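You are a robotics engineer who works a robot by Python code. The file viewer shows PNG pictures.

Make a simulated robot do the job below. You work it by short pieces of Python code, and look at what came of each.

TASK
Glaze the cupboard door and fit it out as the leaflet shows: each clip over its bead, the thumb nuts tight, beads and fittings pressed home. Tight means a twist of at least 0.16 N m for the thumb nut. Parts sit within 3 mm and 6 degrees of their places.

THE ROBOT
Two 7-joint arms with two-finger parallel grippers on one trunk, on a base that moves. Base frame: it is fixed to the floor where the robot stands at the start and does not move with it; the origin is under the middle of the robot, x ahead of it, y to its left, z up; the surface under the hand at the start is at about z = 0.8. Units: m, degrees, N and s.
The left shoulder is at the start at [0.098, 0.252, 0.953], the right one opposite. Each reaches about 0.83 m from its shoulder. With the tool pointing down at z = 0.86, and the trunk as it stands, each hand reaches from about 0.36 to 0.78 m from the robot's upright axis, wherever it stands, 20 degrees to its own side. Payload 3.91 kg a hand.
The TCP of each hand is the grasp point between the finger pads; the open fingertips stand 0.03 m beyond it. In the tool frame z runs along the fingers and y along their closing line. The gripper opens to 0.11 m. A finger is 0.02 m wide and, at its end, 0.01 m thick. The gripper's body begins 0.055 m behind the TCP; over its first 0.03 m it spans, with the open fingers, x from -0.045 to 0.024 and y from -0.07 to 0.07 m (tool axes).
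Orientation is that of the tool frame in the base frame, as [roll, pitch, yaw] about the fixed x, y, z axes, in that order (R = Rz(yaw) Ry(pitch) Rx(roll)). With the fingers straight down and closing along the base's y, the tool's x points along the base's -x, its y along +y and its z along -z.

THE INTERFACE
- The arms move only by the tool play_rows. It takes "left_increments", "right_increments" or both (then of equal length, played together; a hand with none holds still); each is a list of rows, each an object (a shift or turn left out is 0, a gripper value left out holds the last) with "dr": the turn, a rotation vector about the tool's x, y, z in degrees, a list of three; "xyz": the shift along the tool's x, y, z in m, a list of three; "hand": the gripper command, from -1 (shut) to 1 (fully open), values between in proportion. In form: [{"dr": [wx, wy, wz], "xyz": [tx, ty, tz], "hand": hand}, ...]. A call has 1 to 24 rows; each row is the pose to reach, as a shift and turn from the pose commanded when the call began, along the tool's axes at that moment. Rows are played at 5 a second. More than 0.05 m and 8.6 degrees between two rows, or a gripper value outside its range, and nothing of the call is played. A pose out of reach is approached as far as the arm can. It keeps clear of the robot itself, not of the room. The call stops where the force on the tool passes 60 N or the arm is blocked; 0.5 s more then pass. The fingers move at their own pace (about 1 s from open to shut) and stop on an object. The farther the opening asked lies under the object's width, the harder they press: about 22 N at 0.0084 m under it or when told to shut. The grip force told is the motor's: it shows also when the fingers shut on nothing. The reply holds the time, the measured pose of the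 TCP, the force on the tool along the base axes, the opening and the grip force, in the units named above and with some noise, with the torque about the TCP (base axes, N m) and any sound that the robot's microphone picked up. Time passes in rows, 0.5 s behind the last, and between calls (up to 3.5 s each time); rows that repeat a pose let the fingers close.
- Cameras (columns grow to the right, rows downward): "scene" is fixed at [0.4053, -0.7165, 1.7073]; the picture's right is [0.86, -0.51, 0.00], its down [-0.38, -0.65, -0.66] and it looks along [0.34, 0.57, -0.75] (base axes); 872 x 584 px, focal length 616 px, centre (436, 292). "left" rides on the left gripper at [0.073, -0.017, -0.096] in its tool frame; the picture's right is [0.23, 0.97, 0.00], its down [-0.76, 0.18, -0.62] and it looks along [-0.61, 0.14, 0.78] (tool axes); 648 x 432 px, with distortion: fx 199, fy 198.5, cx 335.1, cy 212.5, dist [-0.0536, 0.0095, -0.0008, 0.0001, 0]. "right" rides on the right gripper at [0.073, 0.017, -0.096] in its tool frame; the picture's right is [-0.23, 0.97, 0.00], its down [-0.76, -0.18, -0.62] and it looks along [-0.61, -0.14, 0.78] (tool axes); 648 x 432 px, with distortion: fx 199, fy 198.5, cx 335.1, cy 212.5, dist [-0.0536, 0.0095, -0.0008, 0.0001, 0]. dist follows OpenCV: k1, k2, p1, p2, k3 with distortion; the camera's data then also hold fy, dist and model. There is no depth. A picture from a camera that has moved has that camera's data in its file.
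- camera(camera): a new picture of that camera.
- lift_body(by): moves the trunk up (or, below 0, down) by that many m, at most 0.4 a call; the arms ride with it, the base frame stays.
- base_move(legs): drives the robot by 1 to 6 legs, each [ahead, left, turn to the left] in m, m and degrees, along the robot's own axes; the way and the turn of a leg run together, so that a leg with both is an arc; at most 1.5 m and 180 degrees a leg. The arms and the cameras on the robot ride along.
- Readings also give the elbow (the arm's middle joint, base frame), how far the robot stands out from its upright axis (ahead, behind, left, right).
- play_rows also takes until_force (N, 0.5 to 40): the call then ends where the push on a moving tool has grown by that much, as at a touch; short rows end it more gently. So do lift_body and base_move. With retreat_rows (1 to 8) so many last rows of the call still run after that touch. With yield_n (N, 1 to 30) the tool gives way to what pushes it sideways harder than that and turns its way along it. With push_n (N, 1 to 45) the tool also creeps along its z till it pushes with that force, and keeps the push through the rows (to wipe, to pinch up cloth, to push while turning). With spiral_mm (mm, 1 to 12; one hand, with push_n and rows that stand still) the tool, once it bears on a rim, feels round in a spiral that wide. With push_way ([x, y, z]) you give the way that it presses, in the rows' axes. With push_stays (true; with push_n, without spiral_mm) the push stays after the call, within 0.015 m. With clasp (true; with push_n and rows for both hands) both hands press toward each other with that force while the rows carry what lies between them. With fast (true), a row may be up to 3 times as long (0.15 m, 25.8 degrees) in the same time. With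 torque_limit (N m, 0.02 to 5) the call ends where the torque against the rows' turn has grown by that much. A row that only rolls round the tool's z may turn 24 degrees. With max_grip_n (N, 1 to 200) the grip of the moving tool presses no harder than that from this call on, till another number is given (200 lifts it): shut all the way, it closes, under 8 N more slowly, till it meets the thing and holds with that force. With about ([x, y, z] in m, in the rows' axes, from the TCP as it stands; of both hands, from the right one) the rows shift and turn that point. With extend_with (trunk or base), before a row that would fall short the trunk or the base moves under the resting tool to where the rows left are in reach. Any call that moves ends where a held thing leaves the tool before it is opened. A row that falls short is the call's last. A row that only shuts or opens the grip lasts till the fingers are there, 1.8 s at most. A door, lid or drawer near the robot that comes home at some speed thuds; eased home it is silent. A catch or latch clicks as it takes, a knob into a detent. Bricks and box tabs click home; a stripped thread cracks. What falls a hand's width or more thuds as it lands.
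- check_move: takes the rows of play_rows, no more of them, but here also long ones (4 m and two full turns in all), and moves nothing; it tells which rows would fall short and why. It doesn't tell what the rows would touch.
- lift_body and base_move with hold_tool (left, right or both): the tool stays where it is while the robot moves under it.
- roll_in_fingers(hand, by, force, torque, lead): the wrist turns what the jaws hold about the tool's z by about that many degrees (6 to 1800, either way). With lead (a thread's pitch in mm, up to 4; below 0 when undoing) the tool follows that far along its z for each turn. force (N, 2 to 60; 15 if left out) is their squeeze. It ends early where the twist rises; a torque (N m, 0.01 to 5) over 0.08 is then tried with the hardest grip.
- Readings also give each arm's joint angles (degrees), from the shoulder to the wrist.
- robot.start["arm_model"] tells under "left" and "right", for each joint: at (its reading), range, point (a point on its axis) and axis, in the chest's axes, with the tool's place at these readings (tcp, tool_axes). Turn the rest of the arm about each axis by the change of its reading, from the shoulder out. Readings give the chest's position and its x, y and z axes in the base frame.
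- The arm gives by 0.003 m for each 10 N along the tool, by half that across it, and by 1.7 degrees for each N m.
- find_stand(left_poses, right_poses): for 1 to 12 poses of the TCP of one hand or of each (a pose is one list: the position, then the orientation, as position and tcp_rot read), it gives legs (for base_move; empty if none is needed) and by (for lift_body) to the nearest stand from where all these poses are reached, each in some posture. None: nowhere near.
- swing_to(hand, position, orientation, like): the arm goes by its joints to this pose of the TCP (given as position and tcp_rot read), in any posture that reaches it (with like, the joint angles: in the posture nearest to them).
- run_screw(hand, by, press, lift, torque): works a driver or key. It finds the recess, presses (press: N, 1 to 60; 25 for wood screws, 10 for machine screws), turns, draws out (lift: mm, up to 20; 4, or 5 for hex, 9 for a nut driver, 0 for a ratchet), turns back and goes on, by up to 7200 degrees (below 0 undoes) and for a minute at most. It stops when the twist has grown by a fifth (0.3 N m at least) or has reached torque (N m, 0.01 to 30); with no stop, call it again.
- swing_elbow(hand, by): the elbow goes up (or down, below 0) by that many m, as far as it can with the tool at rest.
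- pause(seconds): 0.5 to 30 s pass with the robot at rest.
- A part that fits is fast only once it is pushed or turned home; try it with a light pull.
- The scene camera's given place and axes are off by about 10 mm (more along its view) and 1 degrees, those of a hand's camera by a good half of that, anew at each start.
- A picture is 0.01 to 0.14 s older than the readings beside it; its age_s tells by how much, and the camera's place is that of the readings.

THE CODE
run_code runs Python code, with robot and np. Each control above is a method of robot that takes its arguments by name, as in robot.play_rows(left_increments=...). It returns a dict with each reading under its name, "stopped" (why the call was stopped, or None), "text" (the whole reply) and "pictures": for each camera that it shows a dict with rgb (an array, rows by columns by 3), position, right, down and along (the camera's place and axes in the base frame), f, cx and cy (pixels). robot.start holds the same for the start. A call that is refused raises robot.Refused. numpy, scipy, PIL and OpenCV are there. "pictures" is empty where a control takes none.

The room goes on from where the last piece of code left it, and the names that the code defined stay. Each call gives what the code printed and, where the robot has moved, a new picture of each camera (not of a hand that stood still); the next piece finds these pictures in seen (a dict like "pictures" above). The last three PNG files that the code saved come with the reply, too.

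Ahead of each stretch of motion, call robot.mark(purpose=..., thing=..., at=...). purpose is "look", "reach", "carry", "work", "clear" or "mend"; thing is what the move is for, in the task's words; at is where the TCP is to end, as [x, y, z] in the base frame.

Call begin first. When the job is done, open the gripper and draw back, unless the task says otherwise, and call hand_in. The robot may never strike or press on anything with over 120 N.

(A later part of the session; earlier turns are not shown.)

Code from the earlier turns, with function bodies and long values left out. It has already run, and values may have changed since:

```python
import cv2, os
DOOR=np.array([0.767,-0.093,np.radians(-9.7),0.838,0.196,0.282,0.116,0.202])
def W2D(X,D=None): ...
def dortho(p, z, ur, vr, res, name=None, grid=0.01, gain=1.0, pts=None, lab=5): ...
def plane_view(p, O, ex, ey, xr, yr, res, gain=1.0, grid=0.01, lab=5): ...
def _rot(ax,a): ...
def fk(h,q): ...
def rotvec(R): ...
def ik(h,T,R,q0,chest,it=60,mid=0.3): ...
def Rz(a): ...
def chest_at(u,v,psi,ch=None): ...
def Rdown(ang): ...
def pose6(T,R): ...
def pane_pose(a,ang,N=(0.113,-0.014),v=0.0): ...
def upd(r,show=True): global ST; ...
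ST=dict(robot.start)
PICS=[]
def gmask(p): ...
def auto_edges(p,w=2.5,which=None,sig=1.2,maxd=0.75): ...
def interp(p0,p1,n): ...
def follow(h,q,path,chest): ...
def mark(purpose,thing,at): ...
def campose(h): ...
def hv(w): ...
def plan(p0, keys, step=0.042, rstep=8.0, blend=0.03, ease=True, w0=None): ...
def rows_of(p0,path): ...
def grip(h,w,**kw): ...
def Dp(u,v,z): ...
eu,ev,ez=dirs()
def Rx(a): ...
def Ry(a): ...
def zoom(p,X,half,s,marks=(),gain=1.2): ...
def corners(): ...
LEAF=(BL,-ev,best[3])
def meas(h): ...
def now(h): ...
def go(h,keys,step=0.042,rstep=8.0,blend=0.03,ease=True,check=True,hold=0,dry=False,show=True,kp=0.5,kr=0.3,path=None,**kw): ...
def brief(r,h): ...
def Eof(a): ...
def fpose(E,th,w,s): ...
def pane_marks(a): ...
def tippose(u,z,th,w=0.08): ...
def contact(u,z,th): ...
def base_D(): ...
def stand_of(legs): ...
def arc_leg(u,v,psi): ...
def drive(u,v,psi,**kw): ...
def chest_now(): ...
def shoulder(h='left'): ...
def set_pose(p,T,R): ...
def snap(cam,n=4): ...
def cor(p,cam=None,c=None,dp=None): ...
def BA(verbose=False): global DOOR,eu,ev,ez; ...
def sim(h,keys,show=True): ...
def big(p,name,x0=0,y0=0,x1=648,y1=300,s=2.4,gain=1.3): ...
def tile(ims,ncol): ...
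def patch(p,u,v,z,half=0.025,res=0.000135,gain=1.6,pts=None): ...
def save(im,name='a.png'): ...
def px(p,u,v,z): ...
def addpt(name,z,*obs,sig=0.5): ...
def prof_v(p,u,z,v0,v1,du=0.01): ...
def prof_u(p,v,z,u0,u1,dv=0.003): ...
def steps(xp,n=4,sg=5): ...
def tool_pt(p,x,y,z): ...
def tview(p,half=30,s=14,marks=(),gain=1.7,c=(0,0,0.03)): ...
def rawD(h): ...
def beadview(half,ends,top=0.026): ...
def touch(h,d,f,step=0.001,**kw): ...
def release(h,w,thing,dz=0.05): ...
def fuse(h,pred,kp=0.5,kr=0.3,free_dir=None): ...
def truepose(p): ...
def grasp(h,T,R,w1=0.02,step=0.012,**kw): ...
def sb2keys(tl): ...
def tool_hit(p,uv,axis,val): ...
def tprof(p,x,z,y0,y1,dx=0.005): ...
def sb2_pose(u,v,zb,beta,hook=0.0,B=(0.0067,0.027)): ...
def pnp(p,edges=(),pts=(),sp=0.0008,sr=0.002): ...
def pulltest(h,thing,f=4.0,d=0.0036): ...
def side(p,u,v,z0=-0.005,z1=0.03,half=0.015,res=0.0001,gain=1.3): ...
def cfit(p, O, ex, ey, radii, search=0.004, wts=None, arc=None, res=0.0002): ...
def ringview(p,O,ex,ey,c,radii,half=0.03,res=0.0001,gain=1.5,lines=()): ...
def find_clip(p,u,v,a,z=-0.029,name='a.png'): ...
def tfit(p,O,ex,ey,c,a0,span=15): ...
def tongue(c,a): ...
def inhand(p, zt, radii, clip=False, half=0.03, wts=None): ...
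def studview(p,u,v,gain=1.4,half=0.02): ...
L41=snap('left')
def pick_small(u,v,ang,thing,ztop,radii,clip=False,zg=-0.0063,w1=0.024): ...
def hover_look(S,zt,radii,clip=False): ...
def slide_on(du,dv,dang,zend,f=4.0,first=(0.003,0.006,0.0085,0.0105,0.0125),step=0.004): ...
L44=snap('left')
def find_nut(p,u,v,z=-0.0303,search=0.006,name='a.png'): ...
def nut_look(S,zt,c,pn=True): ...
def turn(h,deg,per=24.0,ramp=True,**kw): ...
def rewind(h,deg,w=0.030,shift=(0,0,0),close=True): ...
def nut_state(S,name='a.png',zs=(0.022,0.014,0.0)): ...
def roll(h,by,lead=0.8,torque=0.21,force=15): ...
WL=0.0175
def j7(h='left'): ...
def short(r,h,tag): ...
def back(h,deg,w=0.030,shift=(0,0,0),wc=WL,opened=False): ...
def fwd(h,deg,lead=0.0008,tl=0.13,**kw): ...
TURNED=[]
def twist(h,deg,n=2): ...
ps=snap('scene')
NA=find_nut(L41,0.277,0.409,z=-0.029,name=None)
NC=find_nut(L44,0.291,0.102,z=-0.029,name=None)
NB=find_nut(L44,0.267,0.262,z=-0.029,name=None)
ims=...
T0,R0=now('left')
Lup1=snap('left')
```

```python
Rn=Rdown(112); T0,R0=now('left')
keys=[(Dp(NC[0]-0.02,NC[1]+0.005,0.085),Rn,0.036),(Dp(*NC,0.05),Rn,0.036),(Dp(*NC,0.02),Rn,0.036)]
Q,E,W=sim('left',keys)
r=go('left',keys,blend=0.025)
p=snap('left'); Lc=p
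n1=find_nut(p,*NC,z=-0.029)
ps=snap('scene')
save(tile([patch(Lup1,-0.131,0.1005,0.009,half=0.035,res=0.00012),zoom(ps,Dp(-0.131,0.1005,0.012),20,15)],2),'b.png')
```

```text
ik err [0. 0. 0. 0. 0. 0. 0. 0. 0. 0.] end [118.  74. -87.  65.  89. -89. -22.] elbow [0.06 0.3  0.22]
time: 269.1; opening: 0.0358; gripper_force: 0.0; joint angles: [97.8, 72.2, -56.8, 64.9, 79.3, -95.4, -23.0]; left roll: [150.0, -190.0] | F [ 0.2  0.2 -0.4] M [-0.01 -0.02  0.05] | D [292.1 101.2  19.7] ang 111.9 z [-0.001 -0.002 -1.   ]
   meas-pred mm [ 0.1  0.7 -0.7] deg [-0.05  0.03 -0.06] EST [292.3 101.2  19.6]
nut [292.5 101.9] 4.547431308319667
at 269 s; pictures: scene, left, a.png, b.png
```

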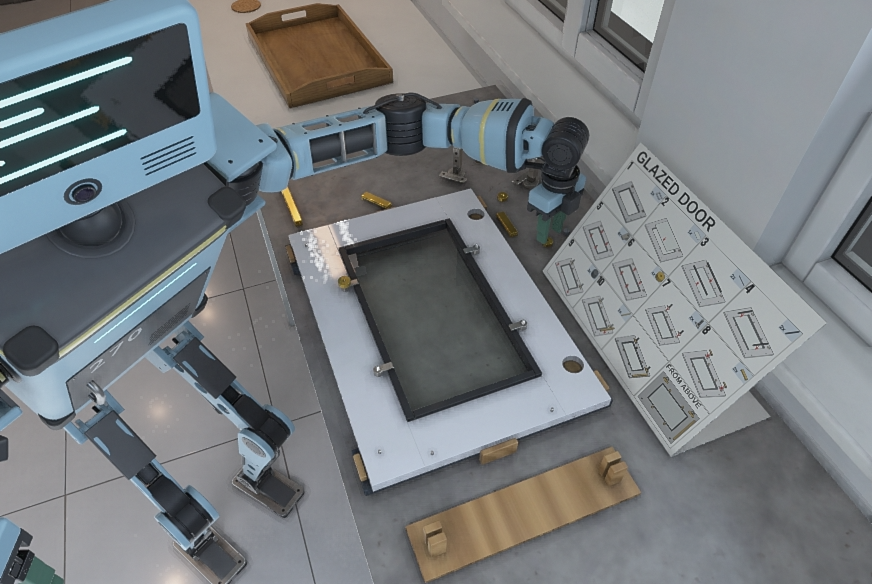

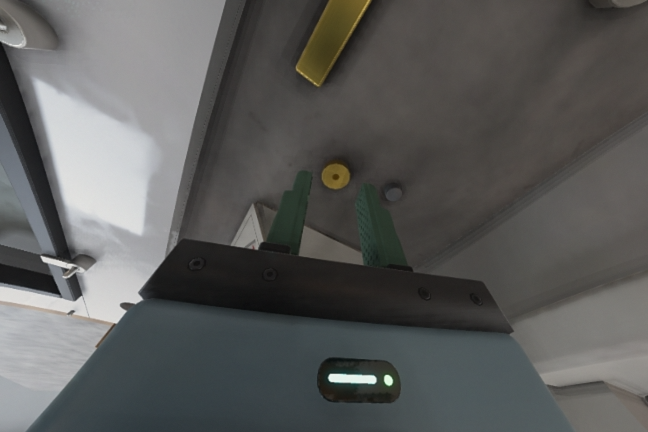

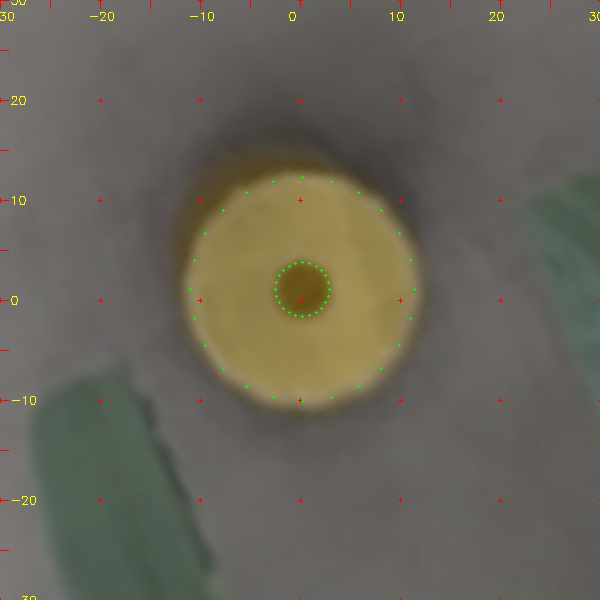

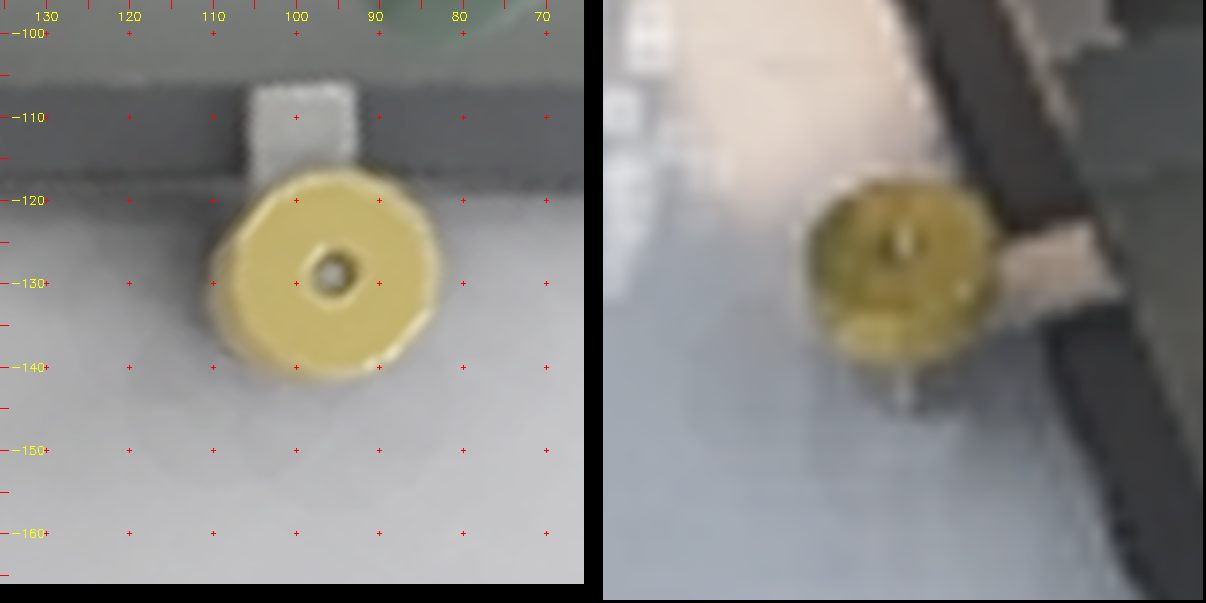

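```python
c,zt,im0=pick_small(n1[0],n1[1],112,'thumb nut',-0.029,(0.0027,0.0115),False,w1=0.032)
save(im0,'b.png')
assert 0.019<ST['left_opening']<0.024
def nut_look(S,zt,c,pn=True,hn=0.0093):
    p=snap('left'); T,R=p['tcp']
    im=ringview(p,T+R[:,2]*zt,-R[:,1],-R[:,0],np.array([-c[1],-c[0]]),(0.0027,0.0115),half=0.03)
    Tt,Rt=p['tcp']
    if pn:
        try:
            e=auto_edges(p,w=3.5,which=['AB','BC','CD','DA']); Tt,Rt=pnp(p,e)
        except Exception as ex_: print('pnp failed',ex_)
    H=W2D(Tt+Rt@np.array([c[0],c[1],zt+hn])); print('hole',(H*1000).round(1))
    T,R=p['tcp']; ex=-R[:,1]; ex=np.array([ex[0],ex[1],0]); ex/=np.linalg.norm(ex); ey=np.cross(ez,ex)
    print('picture right =',np.round([ex@eu,ex@ev],2),'up =',np.round([ey@eu,ey@ev],2))
    ims=[ringview(p,Dp(H[0],H[1],z),ex,ey,np.zeros(2),rr,half=0.02,res=0.02/300,gain=1.4) for z,rr in ((0.0095,(0.0025,0.0075)),(0.0,(0.0075,)))]
    save(tile([im]+ims,3)); return p,H,ex,ey
S=(0.1305,-0.100); Rp=Rdown(185); Tp=Dp(*S,0.052)-Rp@np.array([c[0],c[1],0])
mark('carry','thumb nut',Tp)
T0,R0=now('left')
keys=[(T0+ez*0.05-eu*0.005,R0),(Dp(0.215,0.085,0.088),Rdown(125)),(Tp+ez*0.038,Rp),(Tp+ez*0.019,Rp)]
r=go('left',keys,blend=0.025)
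p,H,ex,ey=nut_look(S,zt,c)
```

```text
time: 270.6; opening: 0.0218; gripper_force: 22.3; joint angles: [94.9, 71.7, -57.0, 64.3, 79.7, -92.2, -23.2]; left roll: [150.0, -190.0] | F [ 0.  -0.2  0.5] M [ 0.03  0.01 -0.02] | D [291.1 100.1  -5.5] ang 111.9 z [ 0.001 -0.002 -1.   ]
   meas-pred mm [-0.5 -1.9  0.5] deg [-0.13 -0.02 -0.08] EST [292.2 100.4  -6. ]
in hand x 2.00 y 0.20 tongue None score 4.39
time: 273.7; opening: 0.0218; gripper_force: 21.7; joint angles: [107.7, 53.9, -61.0, 84.7, 79.2, -105.9, 87.0]; left roll: [260.0, -80.0] | F [ 0.5 -0.5 -0.2] M [ 0.02 -0.02 -0.03] | D [132.2 -99.8  71.2] ang -175.1 z [ 0.007  0.001 -1.   ]
   meas-pred mm [-0.3 -0.1 -0.6] deg [ 0.01 -0.29 -0.13] EST [ 132.4 -100.1   70.7]
left BC 9 off 0.07 
left CD 29 off 0.79 
left DA 10 off 1.26 
pnp: TCP [ 132.9 -100.5   71.2] was [ 132.4 -100.1   70.7] rot [-0.03 -0.05 -0.05] rms 0.11
hole [ 131.  -100.5   38.8]
picture right = [ 0.09 -1.  ] up = [1.   0.09]
at 274 s; pictures: scene, left, b.png, a.png
```

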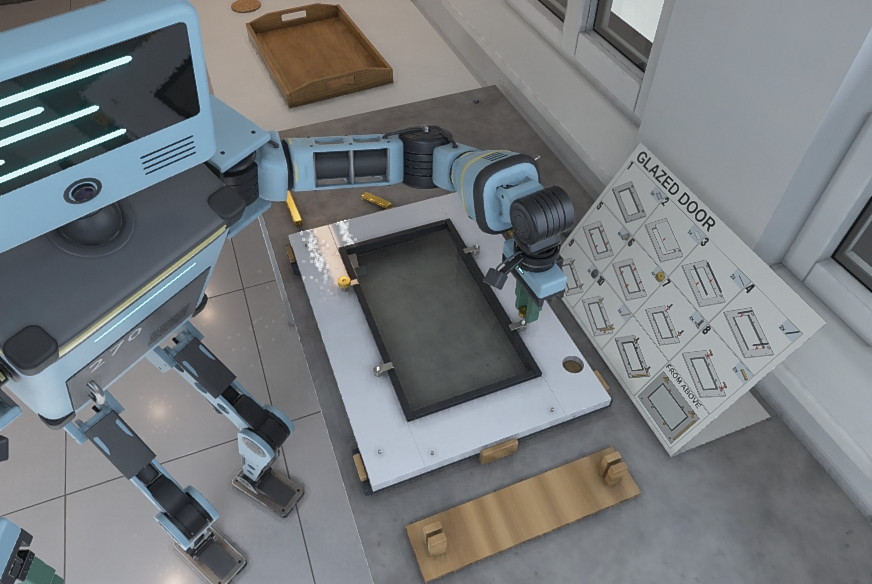

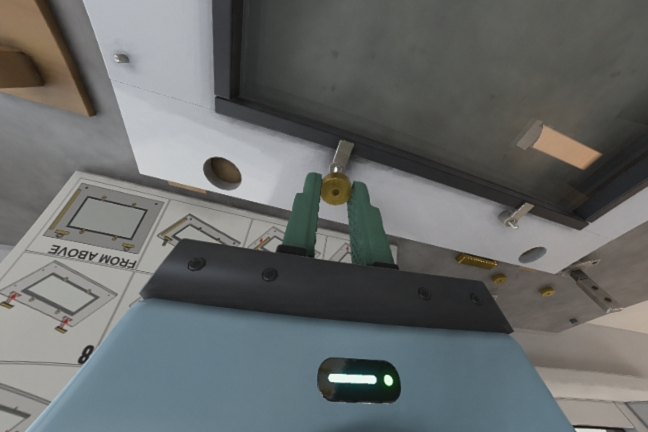

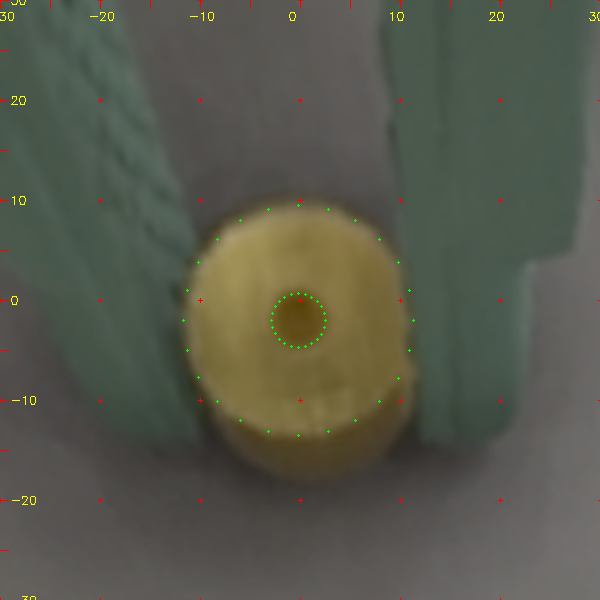

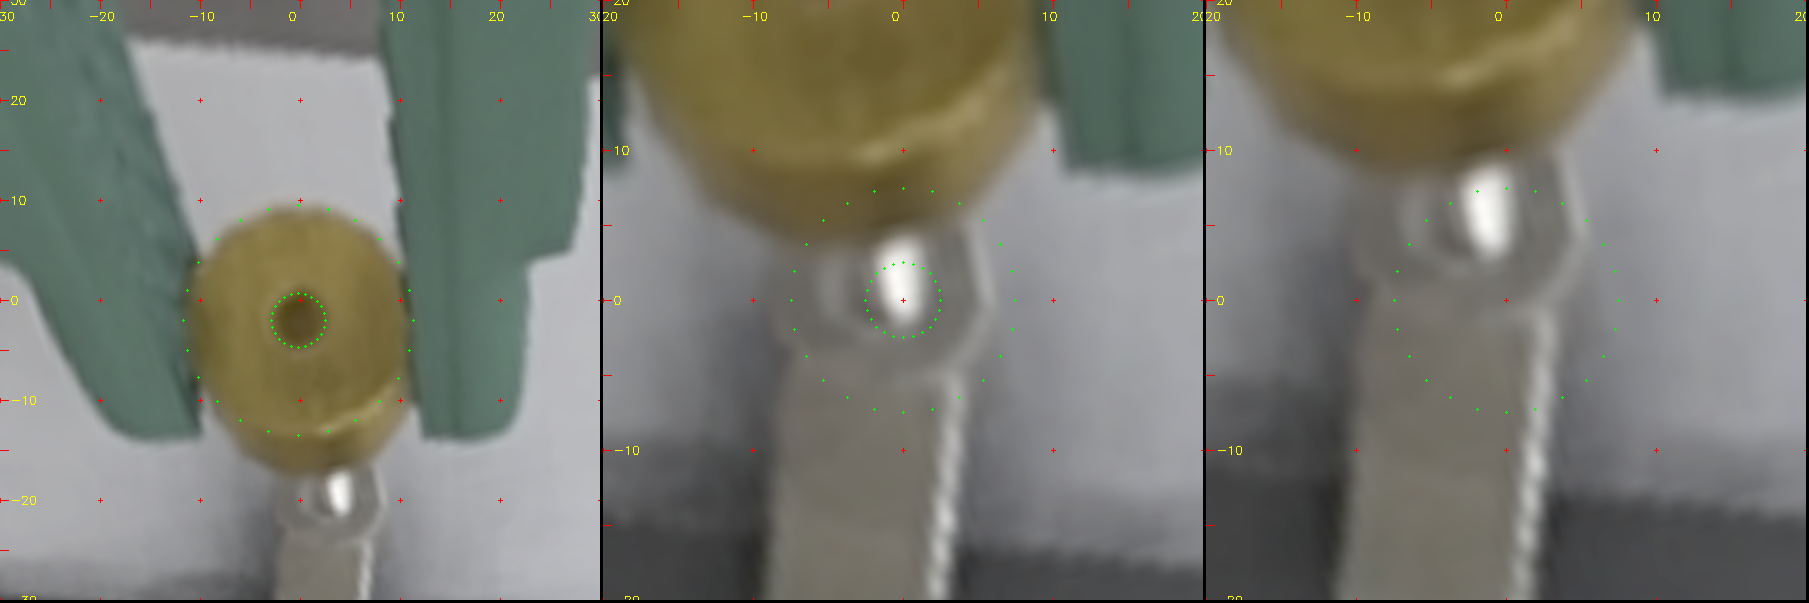

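```python
r=slide_on(0.0007,0.0012,0.0,0.040,f=3.5,first=(0.004,0.008,0.012,0.015,0.017),step=0.002)
p,H,ex,ey=nut_look(S,zt,c)
```

```text
time: 276.1; opening: 0.0218; gripper_force: 22.0; joint angles: [105.0, 54.4, -61.1, 85.2, 78.2, -103.3, 86.7]; left roll: [260.0, -90.0]; stopped in row 10 (left hand): the force on the tool changed by as much as was asked; the commanded pose now lies on the row's line, as far along as the tool got | F [-0.  -1.   0.7] M [-0.01  0.01 -0.02] | D [133.6 -97.7  48.6] ang -175.2 z [ 0.007 -0.001 -1.   ]
   meas-pred mm [-0.   0.6  0. ] deg [-0.07 -0.19 -0.13] EST [133.1 -98.9  48.3]
(array([132.5, -98.8,  48. ]), array([133.6, -97.7,  48.6]))
left BC 7 off -0.87 
left CD 23 off 0.12 
left DA 8 off 0.75 
pnp: TCP [133.3 -99.5  48.1] was [133.1 -98.9  48.3] rot [-0.05 -0.01 -0.09] rms 0.18
hole [131.3 -99.4  15.7]
picture right = [ 0.09 -1.  ] up = [1.   0.09]
at 276 s; pictures: scene, left, a.png
```

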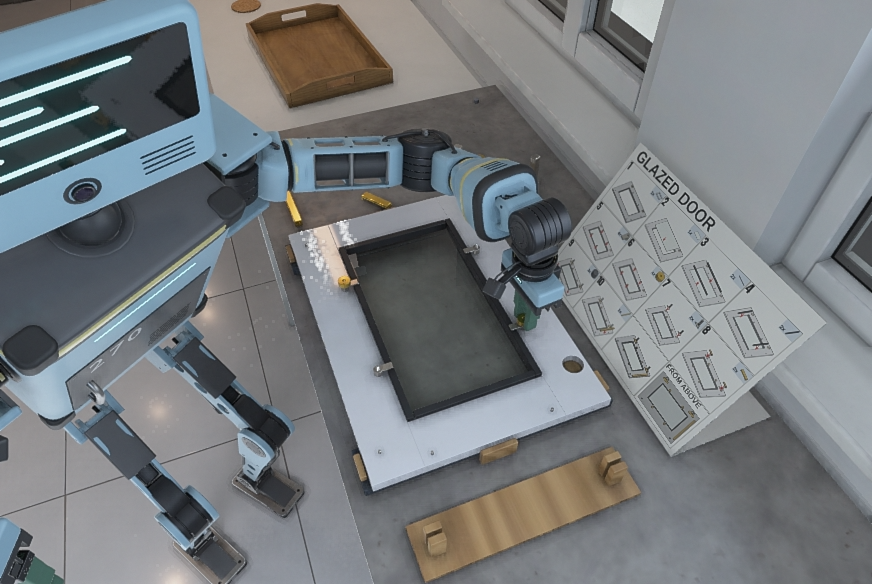

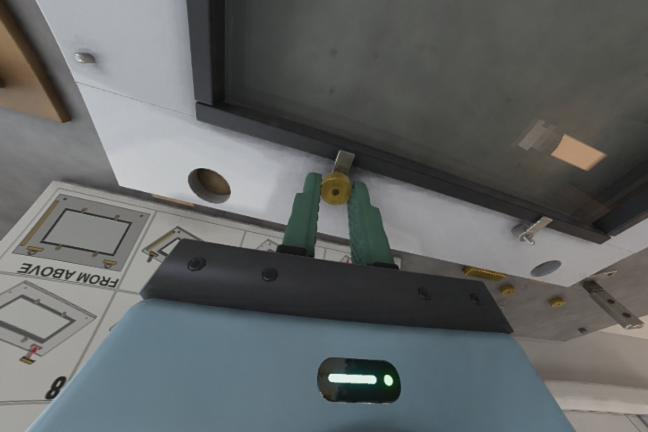

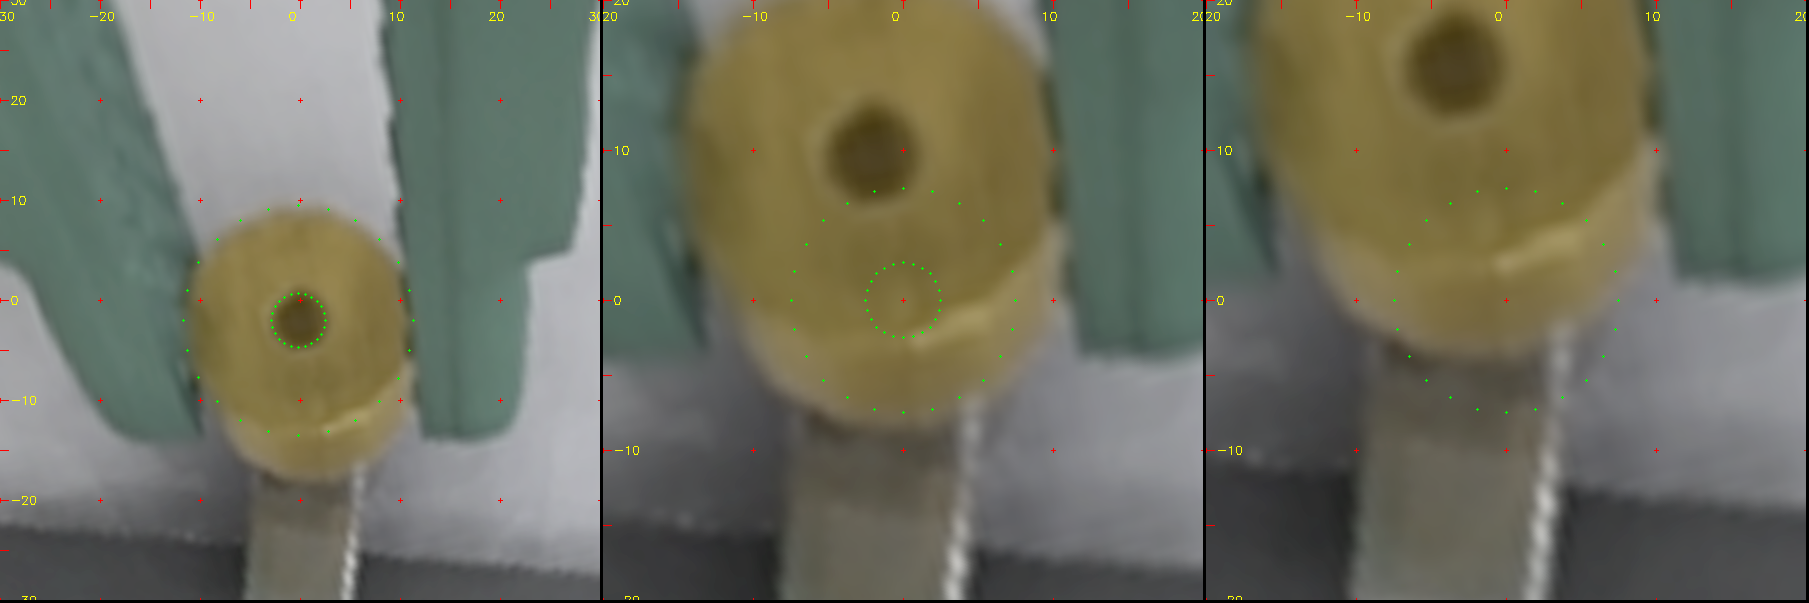

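```python
def Fd(h='left'): return Rz(-np.degrees(DOOR[2]))@np.array(ST[h+'_contact_force'])
def first_stroke(c):
    mark('work','thumb nut',Dp(*S,0.043))
    j0=j7(); r=turn('left',j0+157,push_n=3.5,torque_limit=0.14,about=[float(c[0]),float(c[1]),0.0]); TURNED.append(j0-j7())
    if r['stopped']: return r
    F=Fd(); R=now('left')[1]; d=R@np.array([c[0],c[1]-0.0002,0]); sh=np.array([d@eu+F[0]/6000,d@ev+F[1]/6000,max(F[2],0)/2500])
    print('shift',sh*1000)
    return back('left',157-j7(),shift=sh,wc=WL)
TURNED=[]
r=first_stroke(c)
p=nut_state(S,zs=(0.024,0.015,0.0))
```

```text
time: 279.6; opening: 0.0218; gripper_force: 21.4; joint angles: [106.3, 55.3, -63.6, 86.1, 80.0, -102.2, -156.0]; left roll: [10.0, -330.0] | F [-1.9 -1.5  1.8] M [0.01 0.01 0.03] | D [130.  -96.3  47.1] ang -58.6 z [-0.003 -0.002 -1.   ]
(array([129.7, -97.3,  46.5]), array([130. , -96.3,  47.1]))
shift [ 0.73047001 -1.94857867  0.72      ]
back t 283.8 w 0.0223 g 12.2 F [-0.6 -0.3  0.2] M [0.05 0.04 0.01] D [130.9 -98.8  47.1] j7 156.1 []
left AB 16 off -0.2 
left CD 12 off 0.25 
pnp: TCP [131.  -98.8  47. ] was [130.9 -98.8  47.1] rot [-0.02 -0.01  0.01] rms 0.09
picture right = [ 0.96 -0.26] up = [0.26 0.96]
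at 284 s; pictures: scene, left, a.png
```

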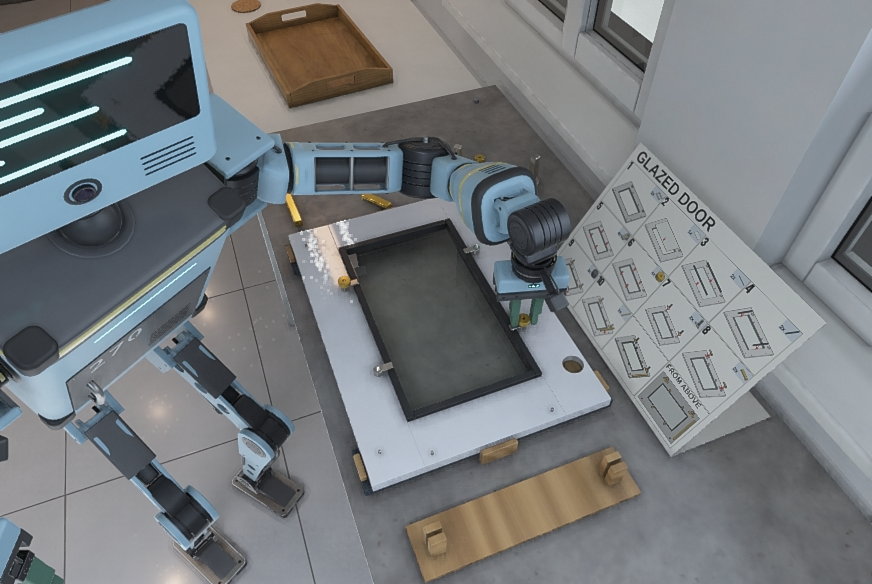

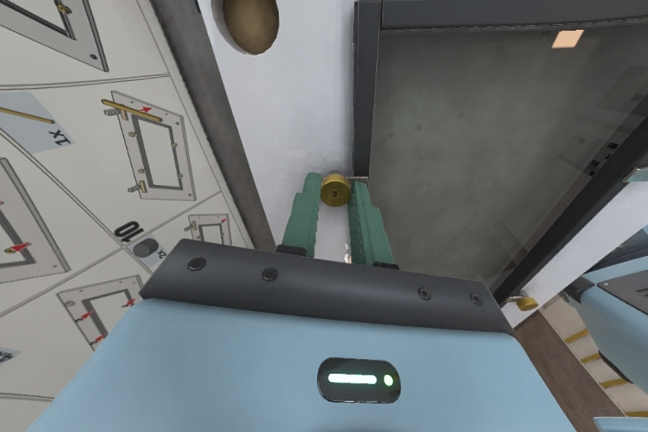

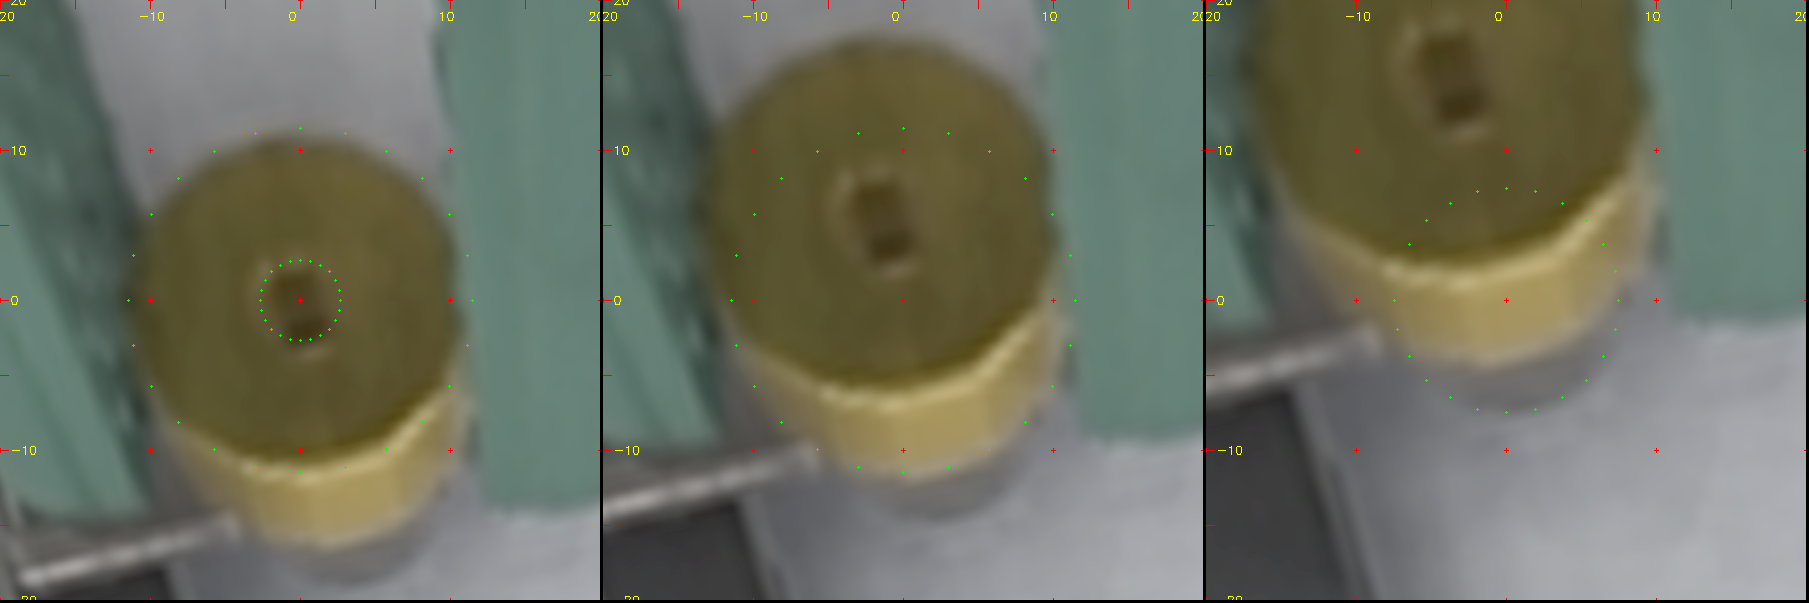

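```python
LEAFPICS=[p]
def rundown(nmax=6,pics=None):
    for i in range(nmax):
        r=fwd('left',j7()+157)
        if r['stopped']: break
        if pics is not None and i==0: pics.append(snap('left'))
        if i==nmax-1: break
        F=Fd(); sh=np.array([F[0]/9000 if abs(F[0])>1.5 else 0,F[1]/9000 if abs(F[1])>1.5 else 0,0])
        r=back('left',157-j7(),shift=sh)
    print(TURNED,sum(TURNED)); return r
r=rundown(5,LEAFPICS)
p=nut_state(S,zs=(0.020,0.0105,0.0))
```

```text
turn t 287.1 w 0.0223 g 11.4 F [-3.   1.2  0.5] M [0.   0.09 0.03] D [130.1 -98.7  47.1] j7 -156.1 []
back t 291.5 w 0.0223 g 10.6 F [ 0.2  0.6 -0.5] M [0.01 0.04 0.03] D [131.  -98.5  45.8] j7 156.1 []
turn t 295.0 w 0.0208 g 8.2 F [-0.1 -7.5  0.1] M [-0.16 -0.03  0.01] D [ 131.3 -100.5   45.2] j7 -156.3 []
back t 299.9 w 0.0209 g 8.8 F [0.1 0.7 0.8] M [0.04 0.03 0.01] D [130.3 -99.2  45.3] j7 156.2 []
turn t 303.3 w 0.0209 g 9.2 F [ 0.1 -0.2  0. ] M [-0.01 -0.04  0.  ] D [130.8 -98.7  44.5] j7 -155.9 []
back t 307.8 w 0.0211 g 8.8 F [ 0.9 -0.1 -0.3] M [-0.01  0.03  0.03] D [130.4 -99.6  44.4] j7 156.0 []
turn t 311.4 w 0.0215 g 9.4 F [-0.5  0.   0.6] M [0.02 0.   0.  ] D [ 130.4 -100.    44.1] j7 -133.4 ['stopped in row 15 (left hand): the torque grew by the amount asked; the commanded pose is now the measured one']
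[242.7, 312.2, 312.4, 312.1, 289.4] 1468.8
left BC 11 off -0.9 
left DA 28 off -0.01 
pnp: TCP [ 130.4 -100.3   43.7] was [ 130.4 -100.    44.1] rot [-0.07 -0.02 -0.01] rms 0.12
picture right = [0.59 0.81] up = [-0.81  0.59]
at 311 s; pictures: scene, left, a.png
```

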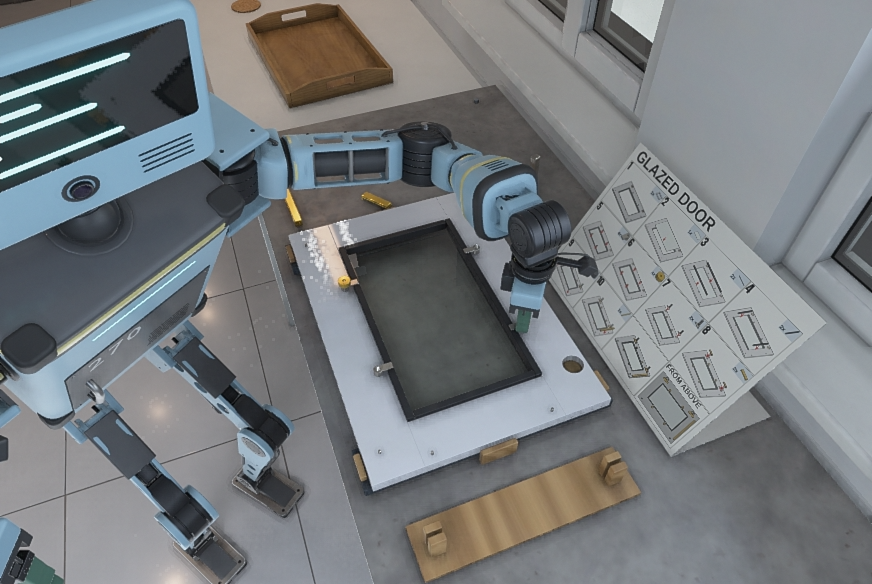

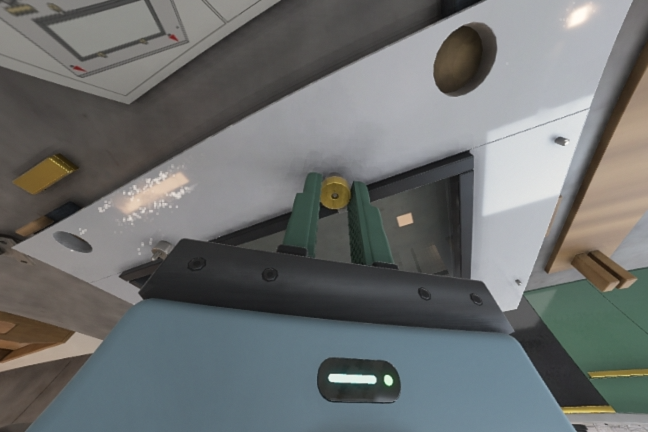

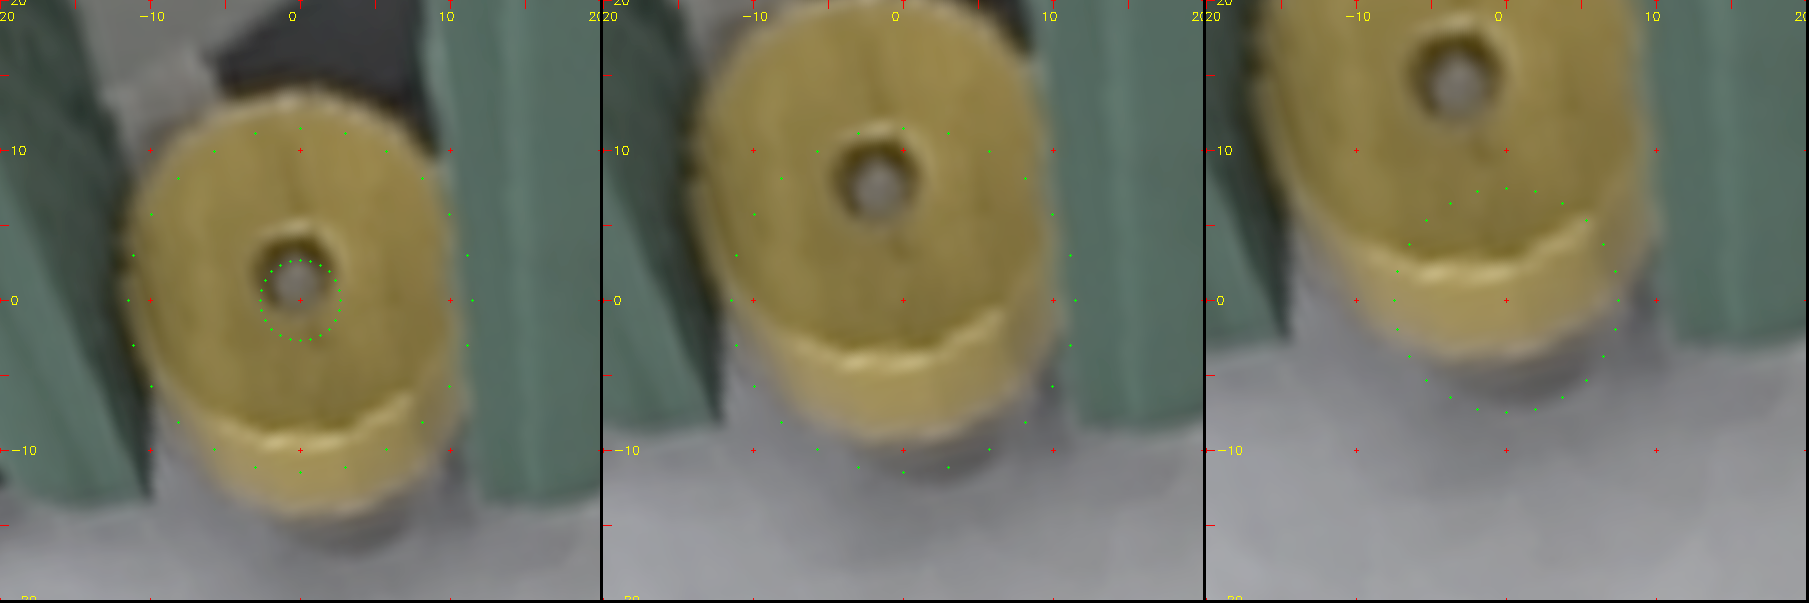

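```python
r=roll('left',540,torque=0.23,force=20)
p=nut_state(S,zs=(0.020,0.0105,0.0))
```

```text
time: 326.7; mean force: [-0.27, 0.24, 0.15]; opening: 0.0338; gripper_force: 0.0; joint angles: [97.8, 51.7, -50.9, 85.3, 72.9, -107.5, 36.4]; fingers rolled: 2.0; strokes: 2; stopped: the twist at the wrist rose to the torque asked for | F [-0.4  1.2 -0.2] M [-0.01  0.01  0.04] | D [130.3 -99.9  43.7] ang 135.7 z [-0.004 -0.001 -1.   ]
(array([132. , -98.9,  44.1]), array([130.3, -99.9,  43.7]))
left CD 13 off 0.41 
left DA 9 off 0.08 
pnp: TCP [131.3 -99.4  44.1] was [131.2 -99.4  43.9] rot [ 0.01 -0.02 -0.01] rms 0.09
picture right = [-0.7  -0.71] up = [ 0.71 -0.7 ]
at 327 s; pictures: scene, left, a.png
```

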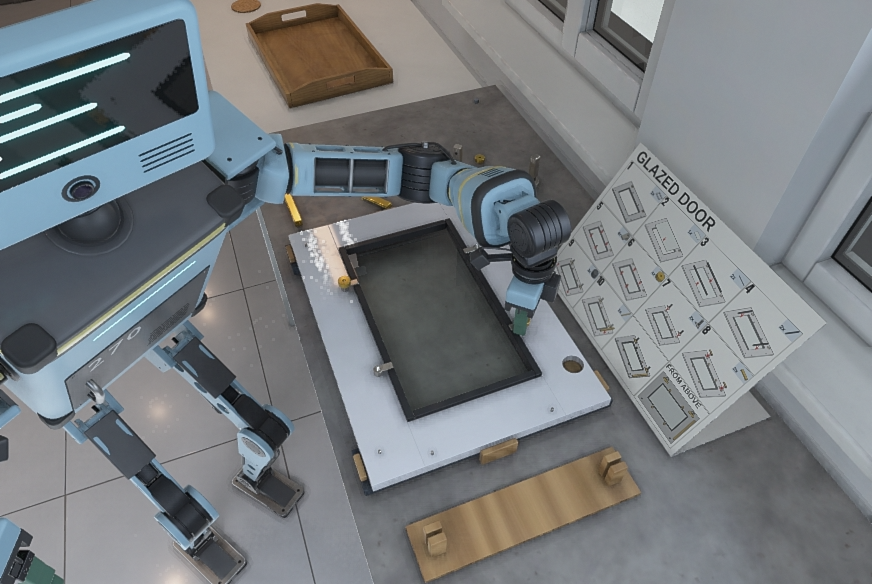

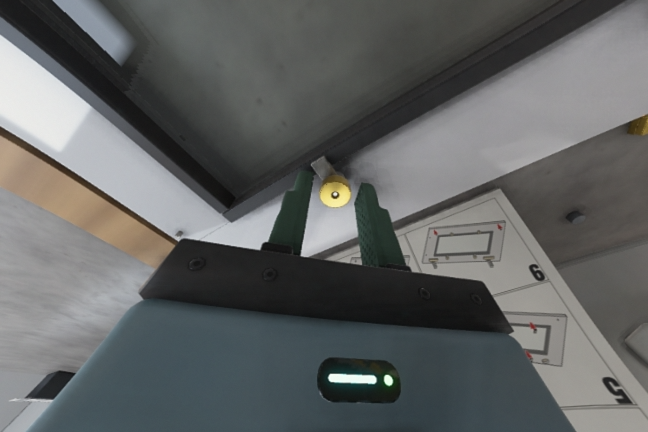

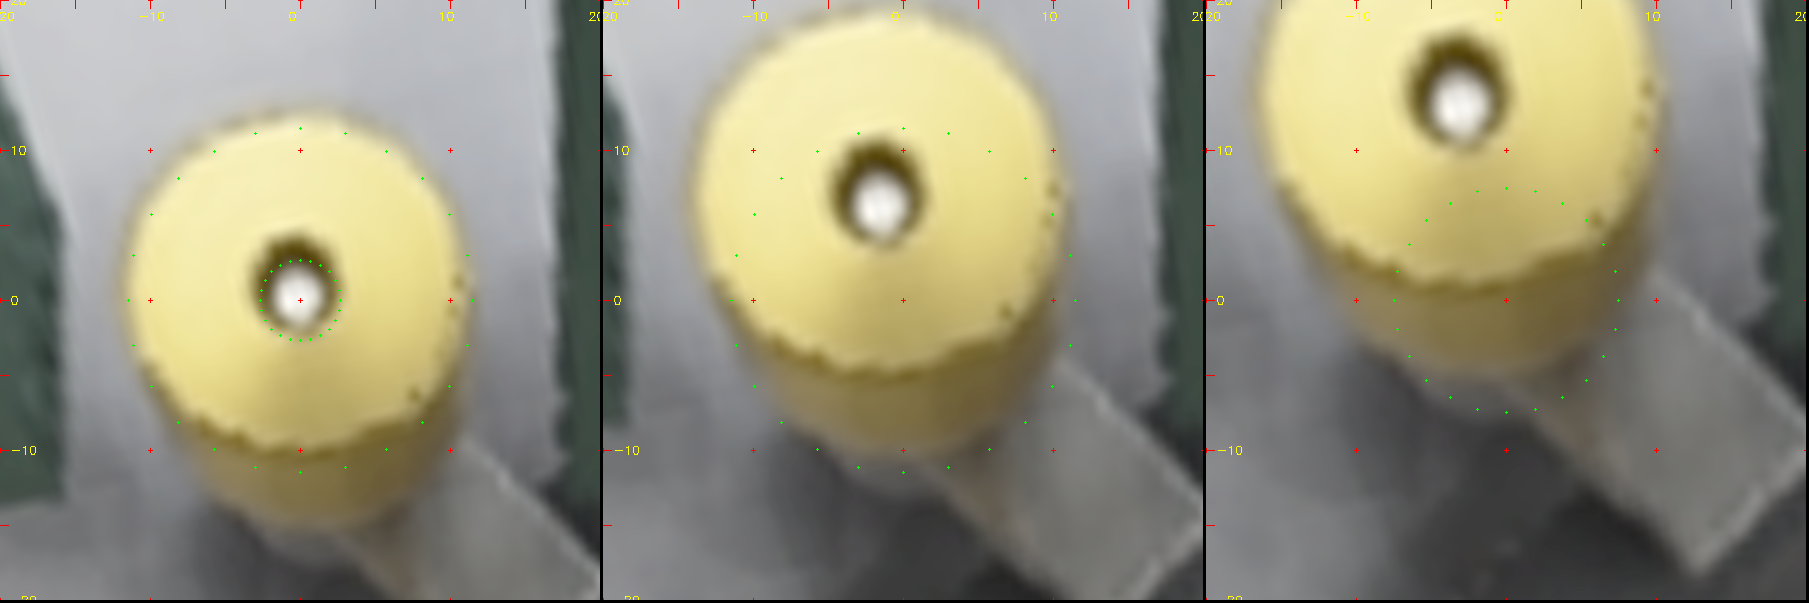

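```python
for i,q in enumerate(PICS):
    if q['time']>235: print(i,q['cam'],q['time'],end='; ')
def pic(t,cam='left'): return [q for q in PICS if q['cam']==cam and abs(q['time']-t)<0.06][-1]
ims=[]
for t in (240.4,245.9,258.0,311.4,326.7):
    q=pic(t); T,R=truepose(q); Hd=W2D(T); ex=-R[:,1]; ex=np.array([ex[0],ex[1],0]); ex/=np.linalg.norm(ex); ey=np.cross(ez,ex)
    O=Dp(Hd[0],Hd[1],0.020); cc,s=cfit(q,O,ex,ey,(0.0113,),search=0.003,arc=(0,180)); c2,s2=cfit(q,O,ex,ey,(0.0029,),search=0.003); c3,s3=cfit(q,O,ex,ey,(0.0017,),search=0.003)
    print(t,'rim',cc*1000,'hole',c2*1000,'tip',c3*1000)
    ims.append(plane_view(q,O+ex*c2[0]+ey*c2[1],ex,ey,(-0.006,0.006),(-0.018,0.006),0.00004,1.2,grid=0.001,lab=2))
save(tile(ims,5))
```

```text
92 left 240.4; 93 left 244.4; 94 scene 244.4; 95 left 245.9; 96 left 258.0; 97 scene 262.7; 98 left 264.7; 99 left 269.1; 100 scene 269.1; 101 left 270.6; 102 left 273.7; 103 left 276.1; 104 left 283.8; 105 left 287.1; 106 left 311.4; 107 left 326.7; 240.4 rim [-0.8  1.4] hole [-0.6  1.6] tip [-0.5  1.4]
245.9 rim [-0.1  0.8] hole [0.1 0.2] tip [-0.1 -1. ]
258.0 rim [0.2 0.6] hole [-0. -0.] tip [ 0.1 -0.3]
311.4 rim [-0.5  2.7] hole [-0.3  1.6] tip [0.3 2.6]
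326.7 rim [-0.2  0.6] hole [-0.3  0.9] tip [-0.2  0.5]
at 327 s; pictures: a.png
```

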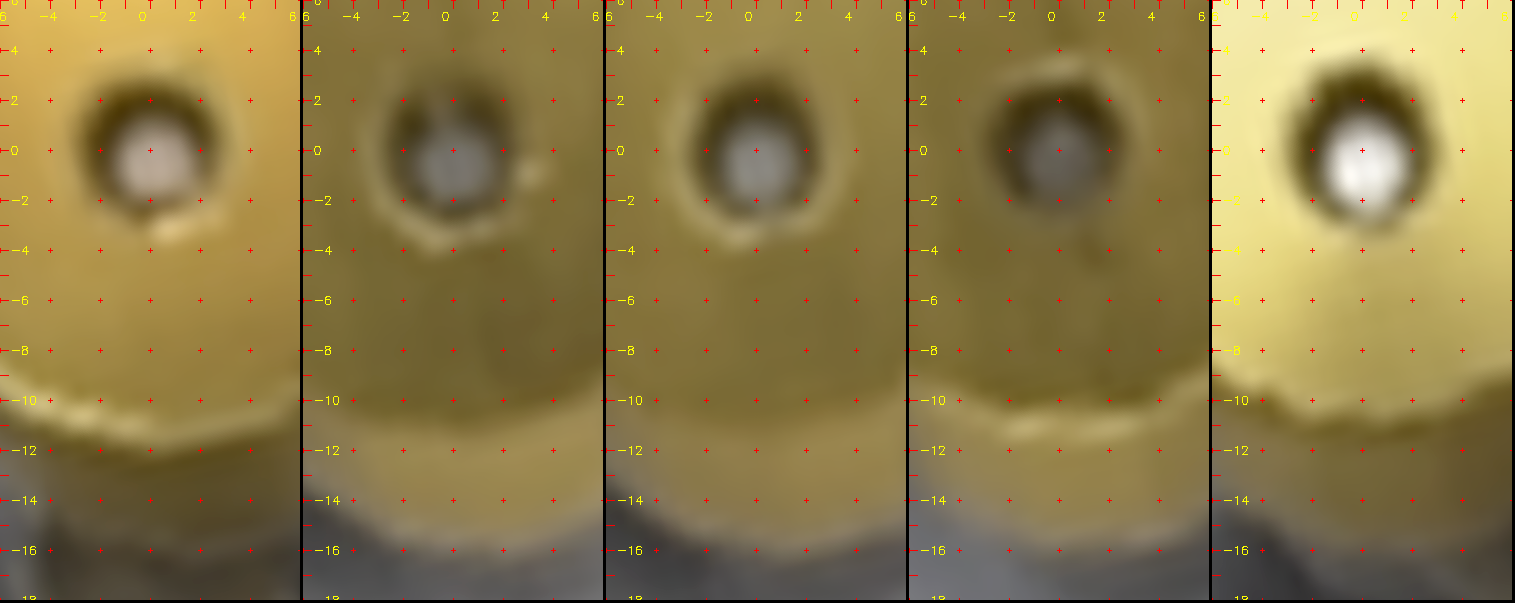

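```python
ims=[plane_view(pic(t),*LEAF,(0,0.45),(0,0.3),0.0005,gain=1.2,grid=0.1) for t in (273.7,283.8,287.1,326.7)]
save(tile(ims,2))
```

```text
at 327 s; pictures: a.png
```

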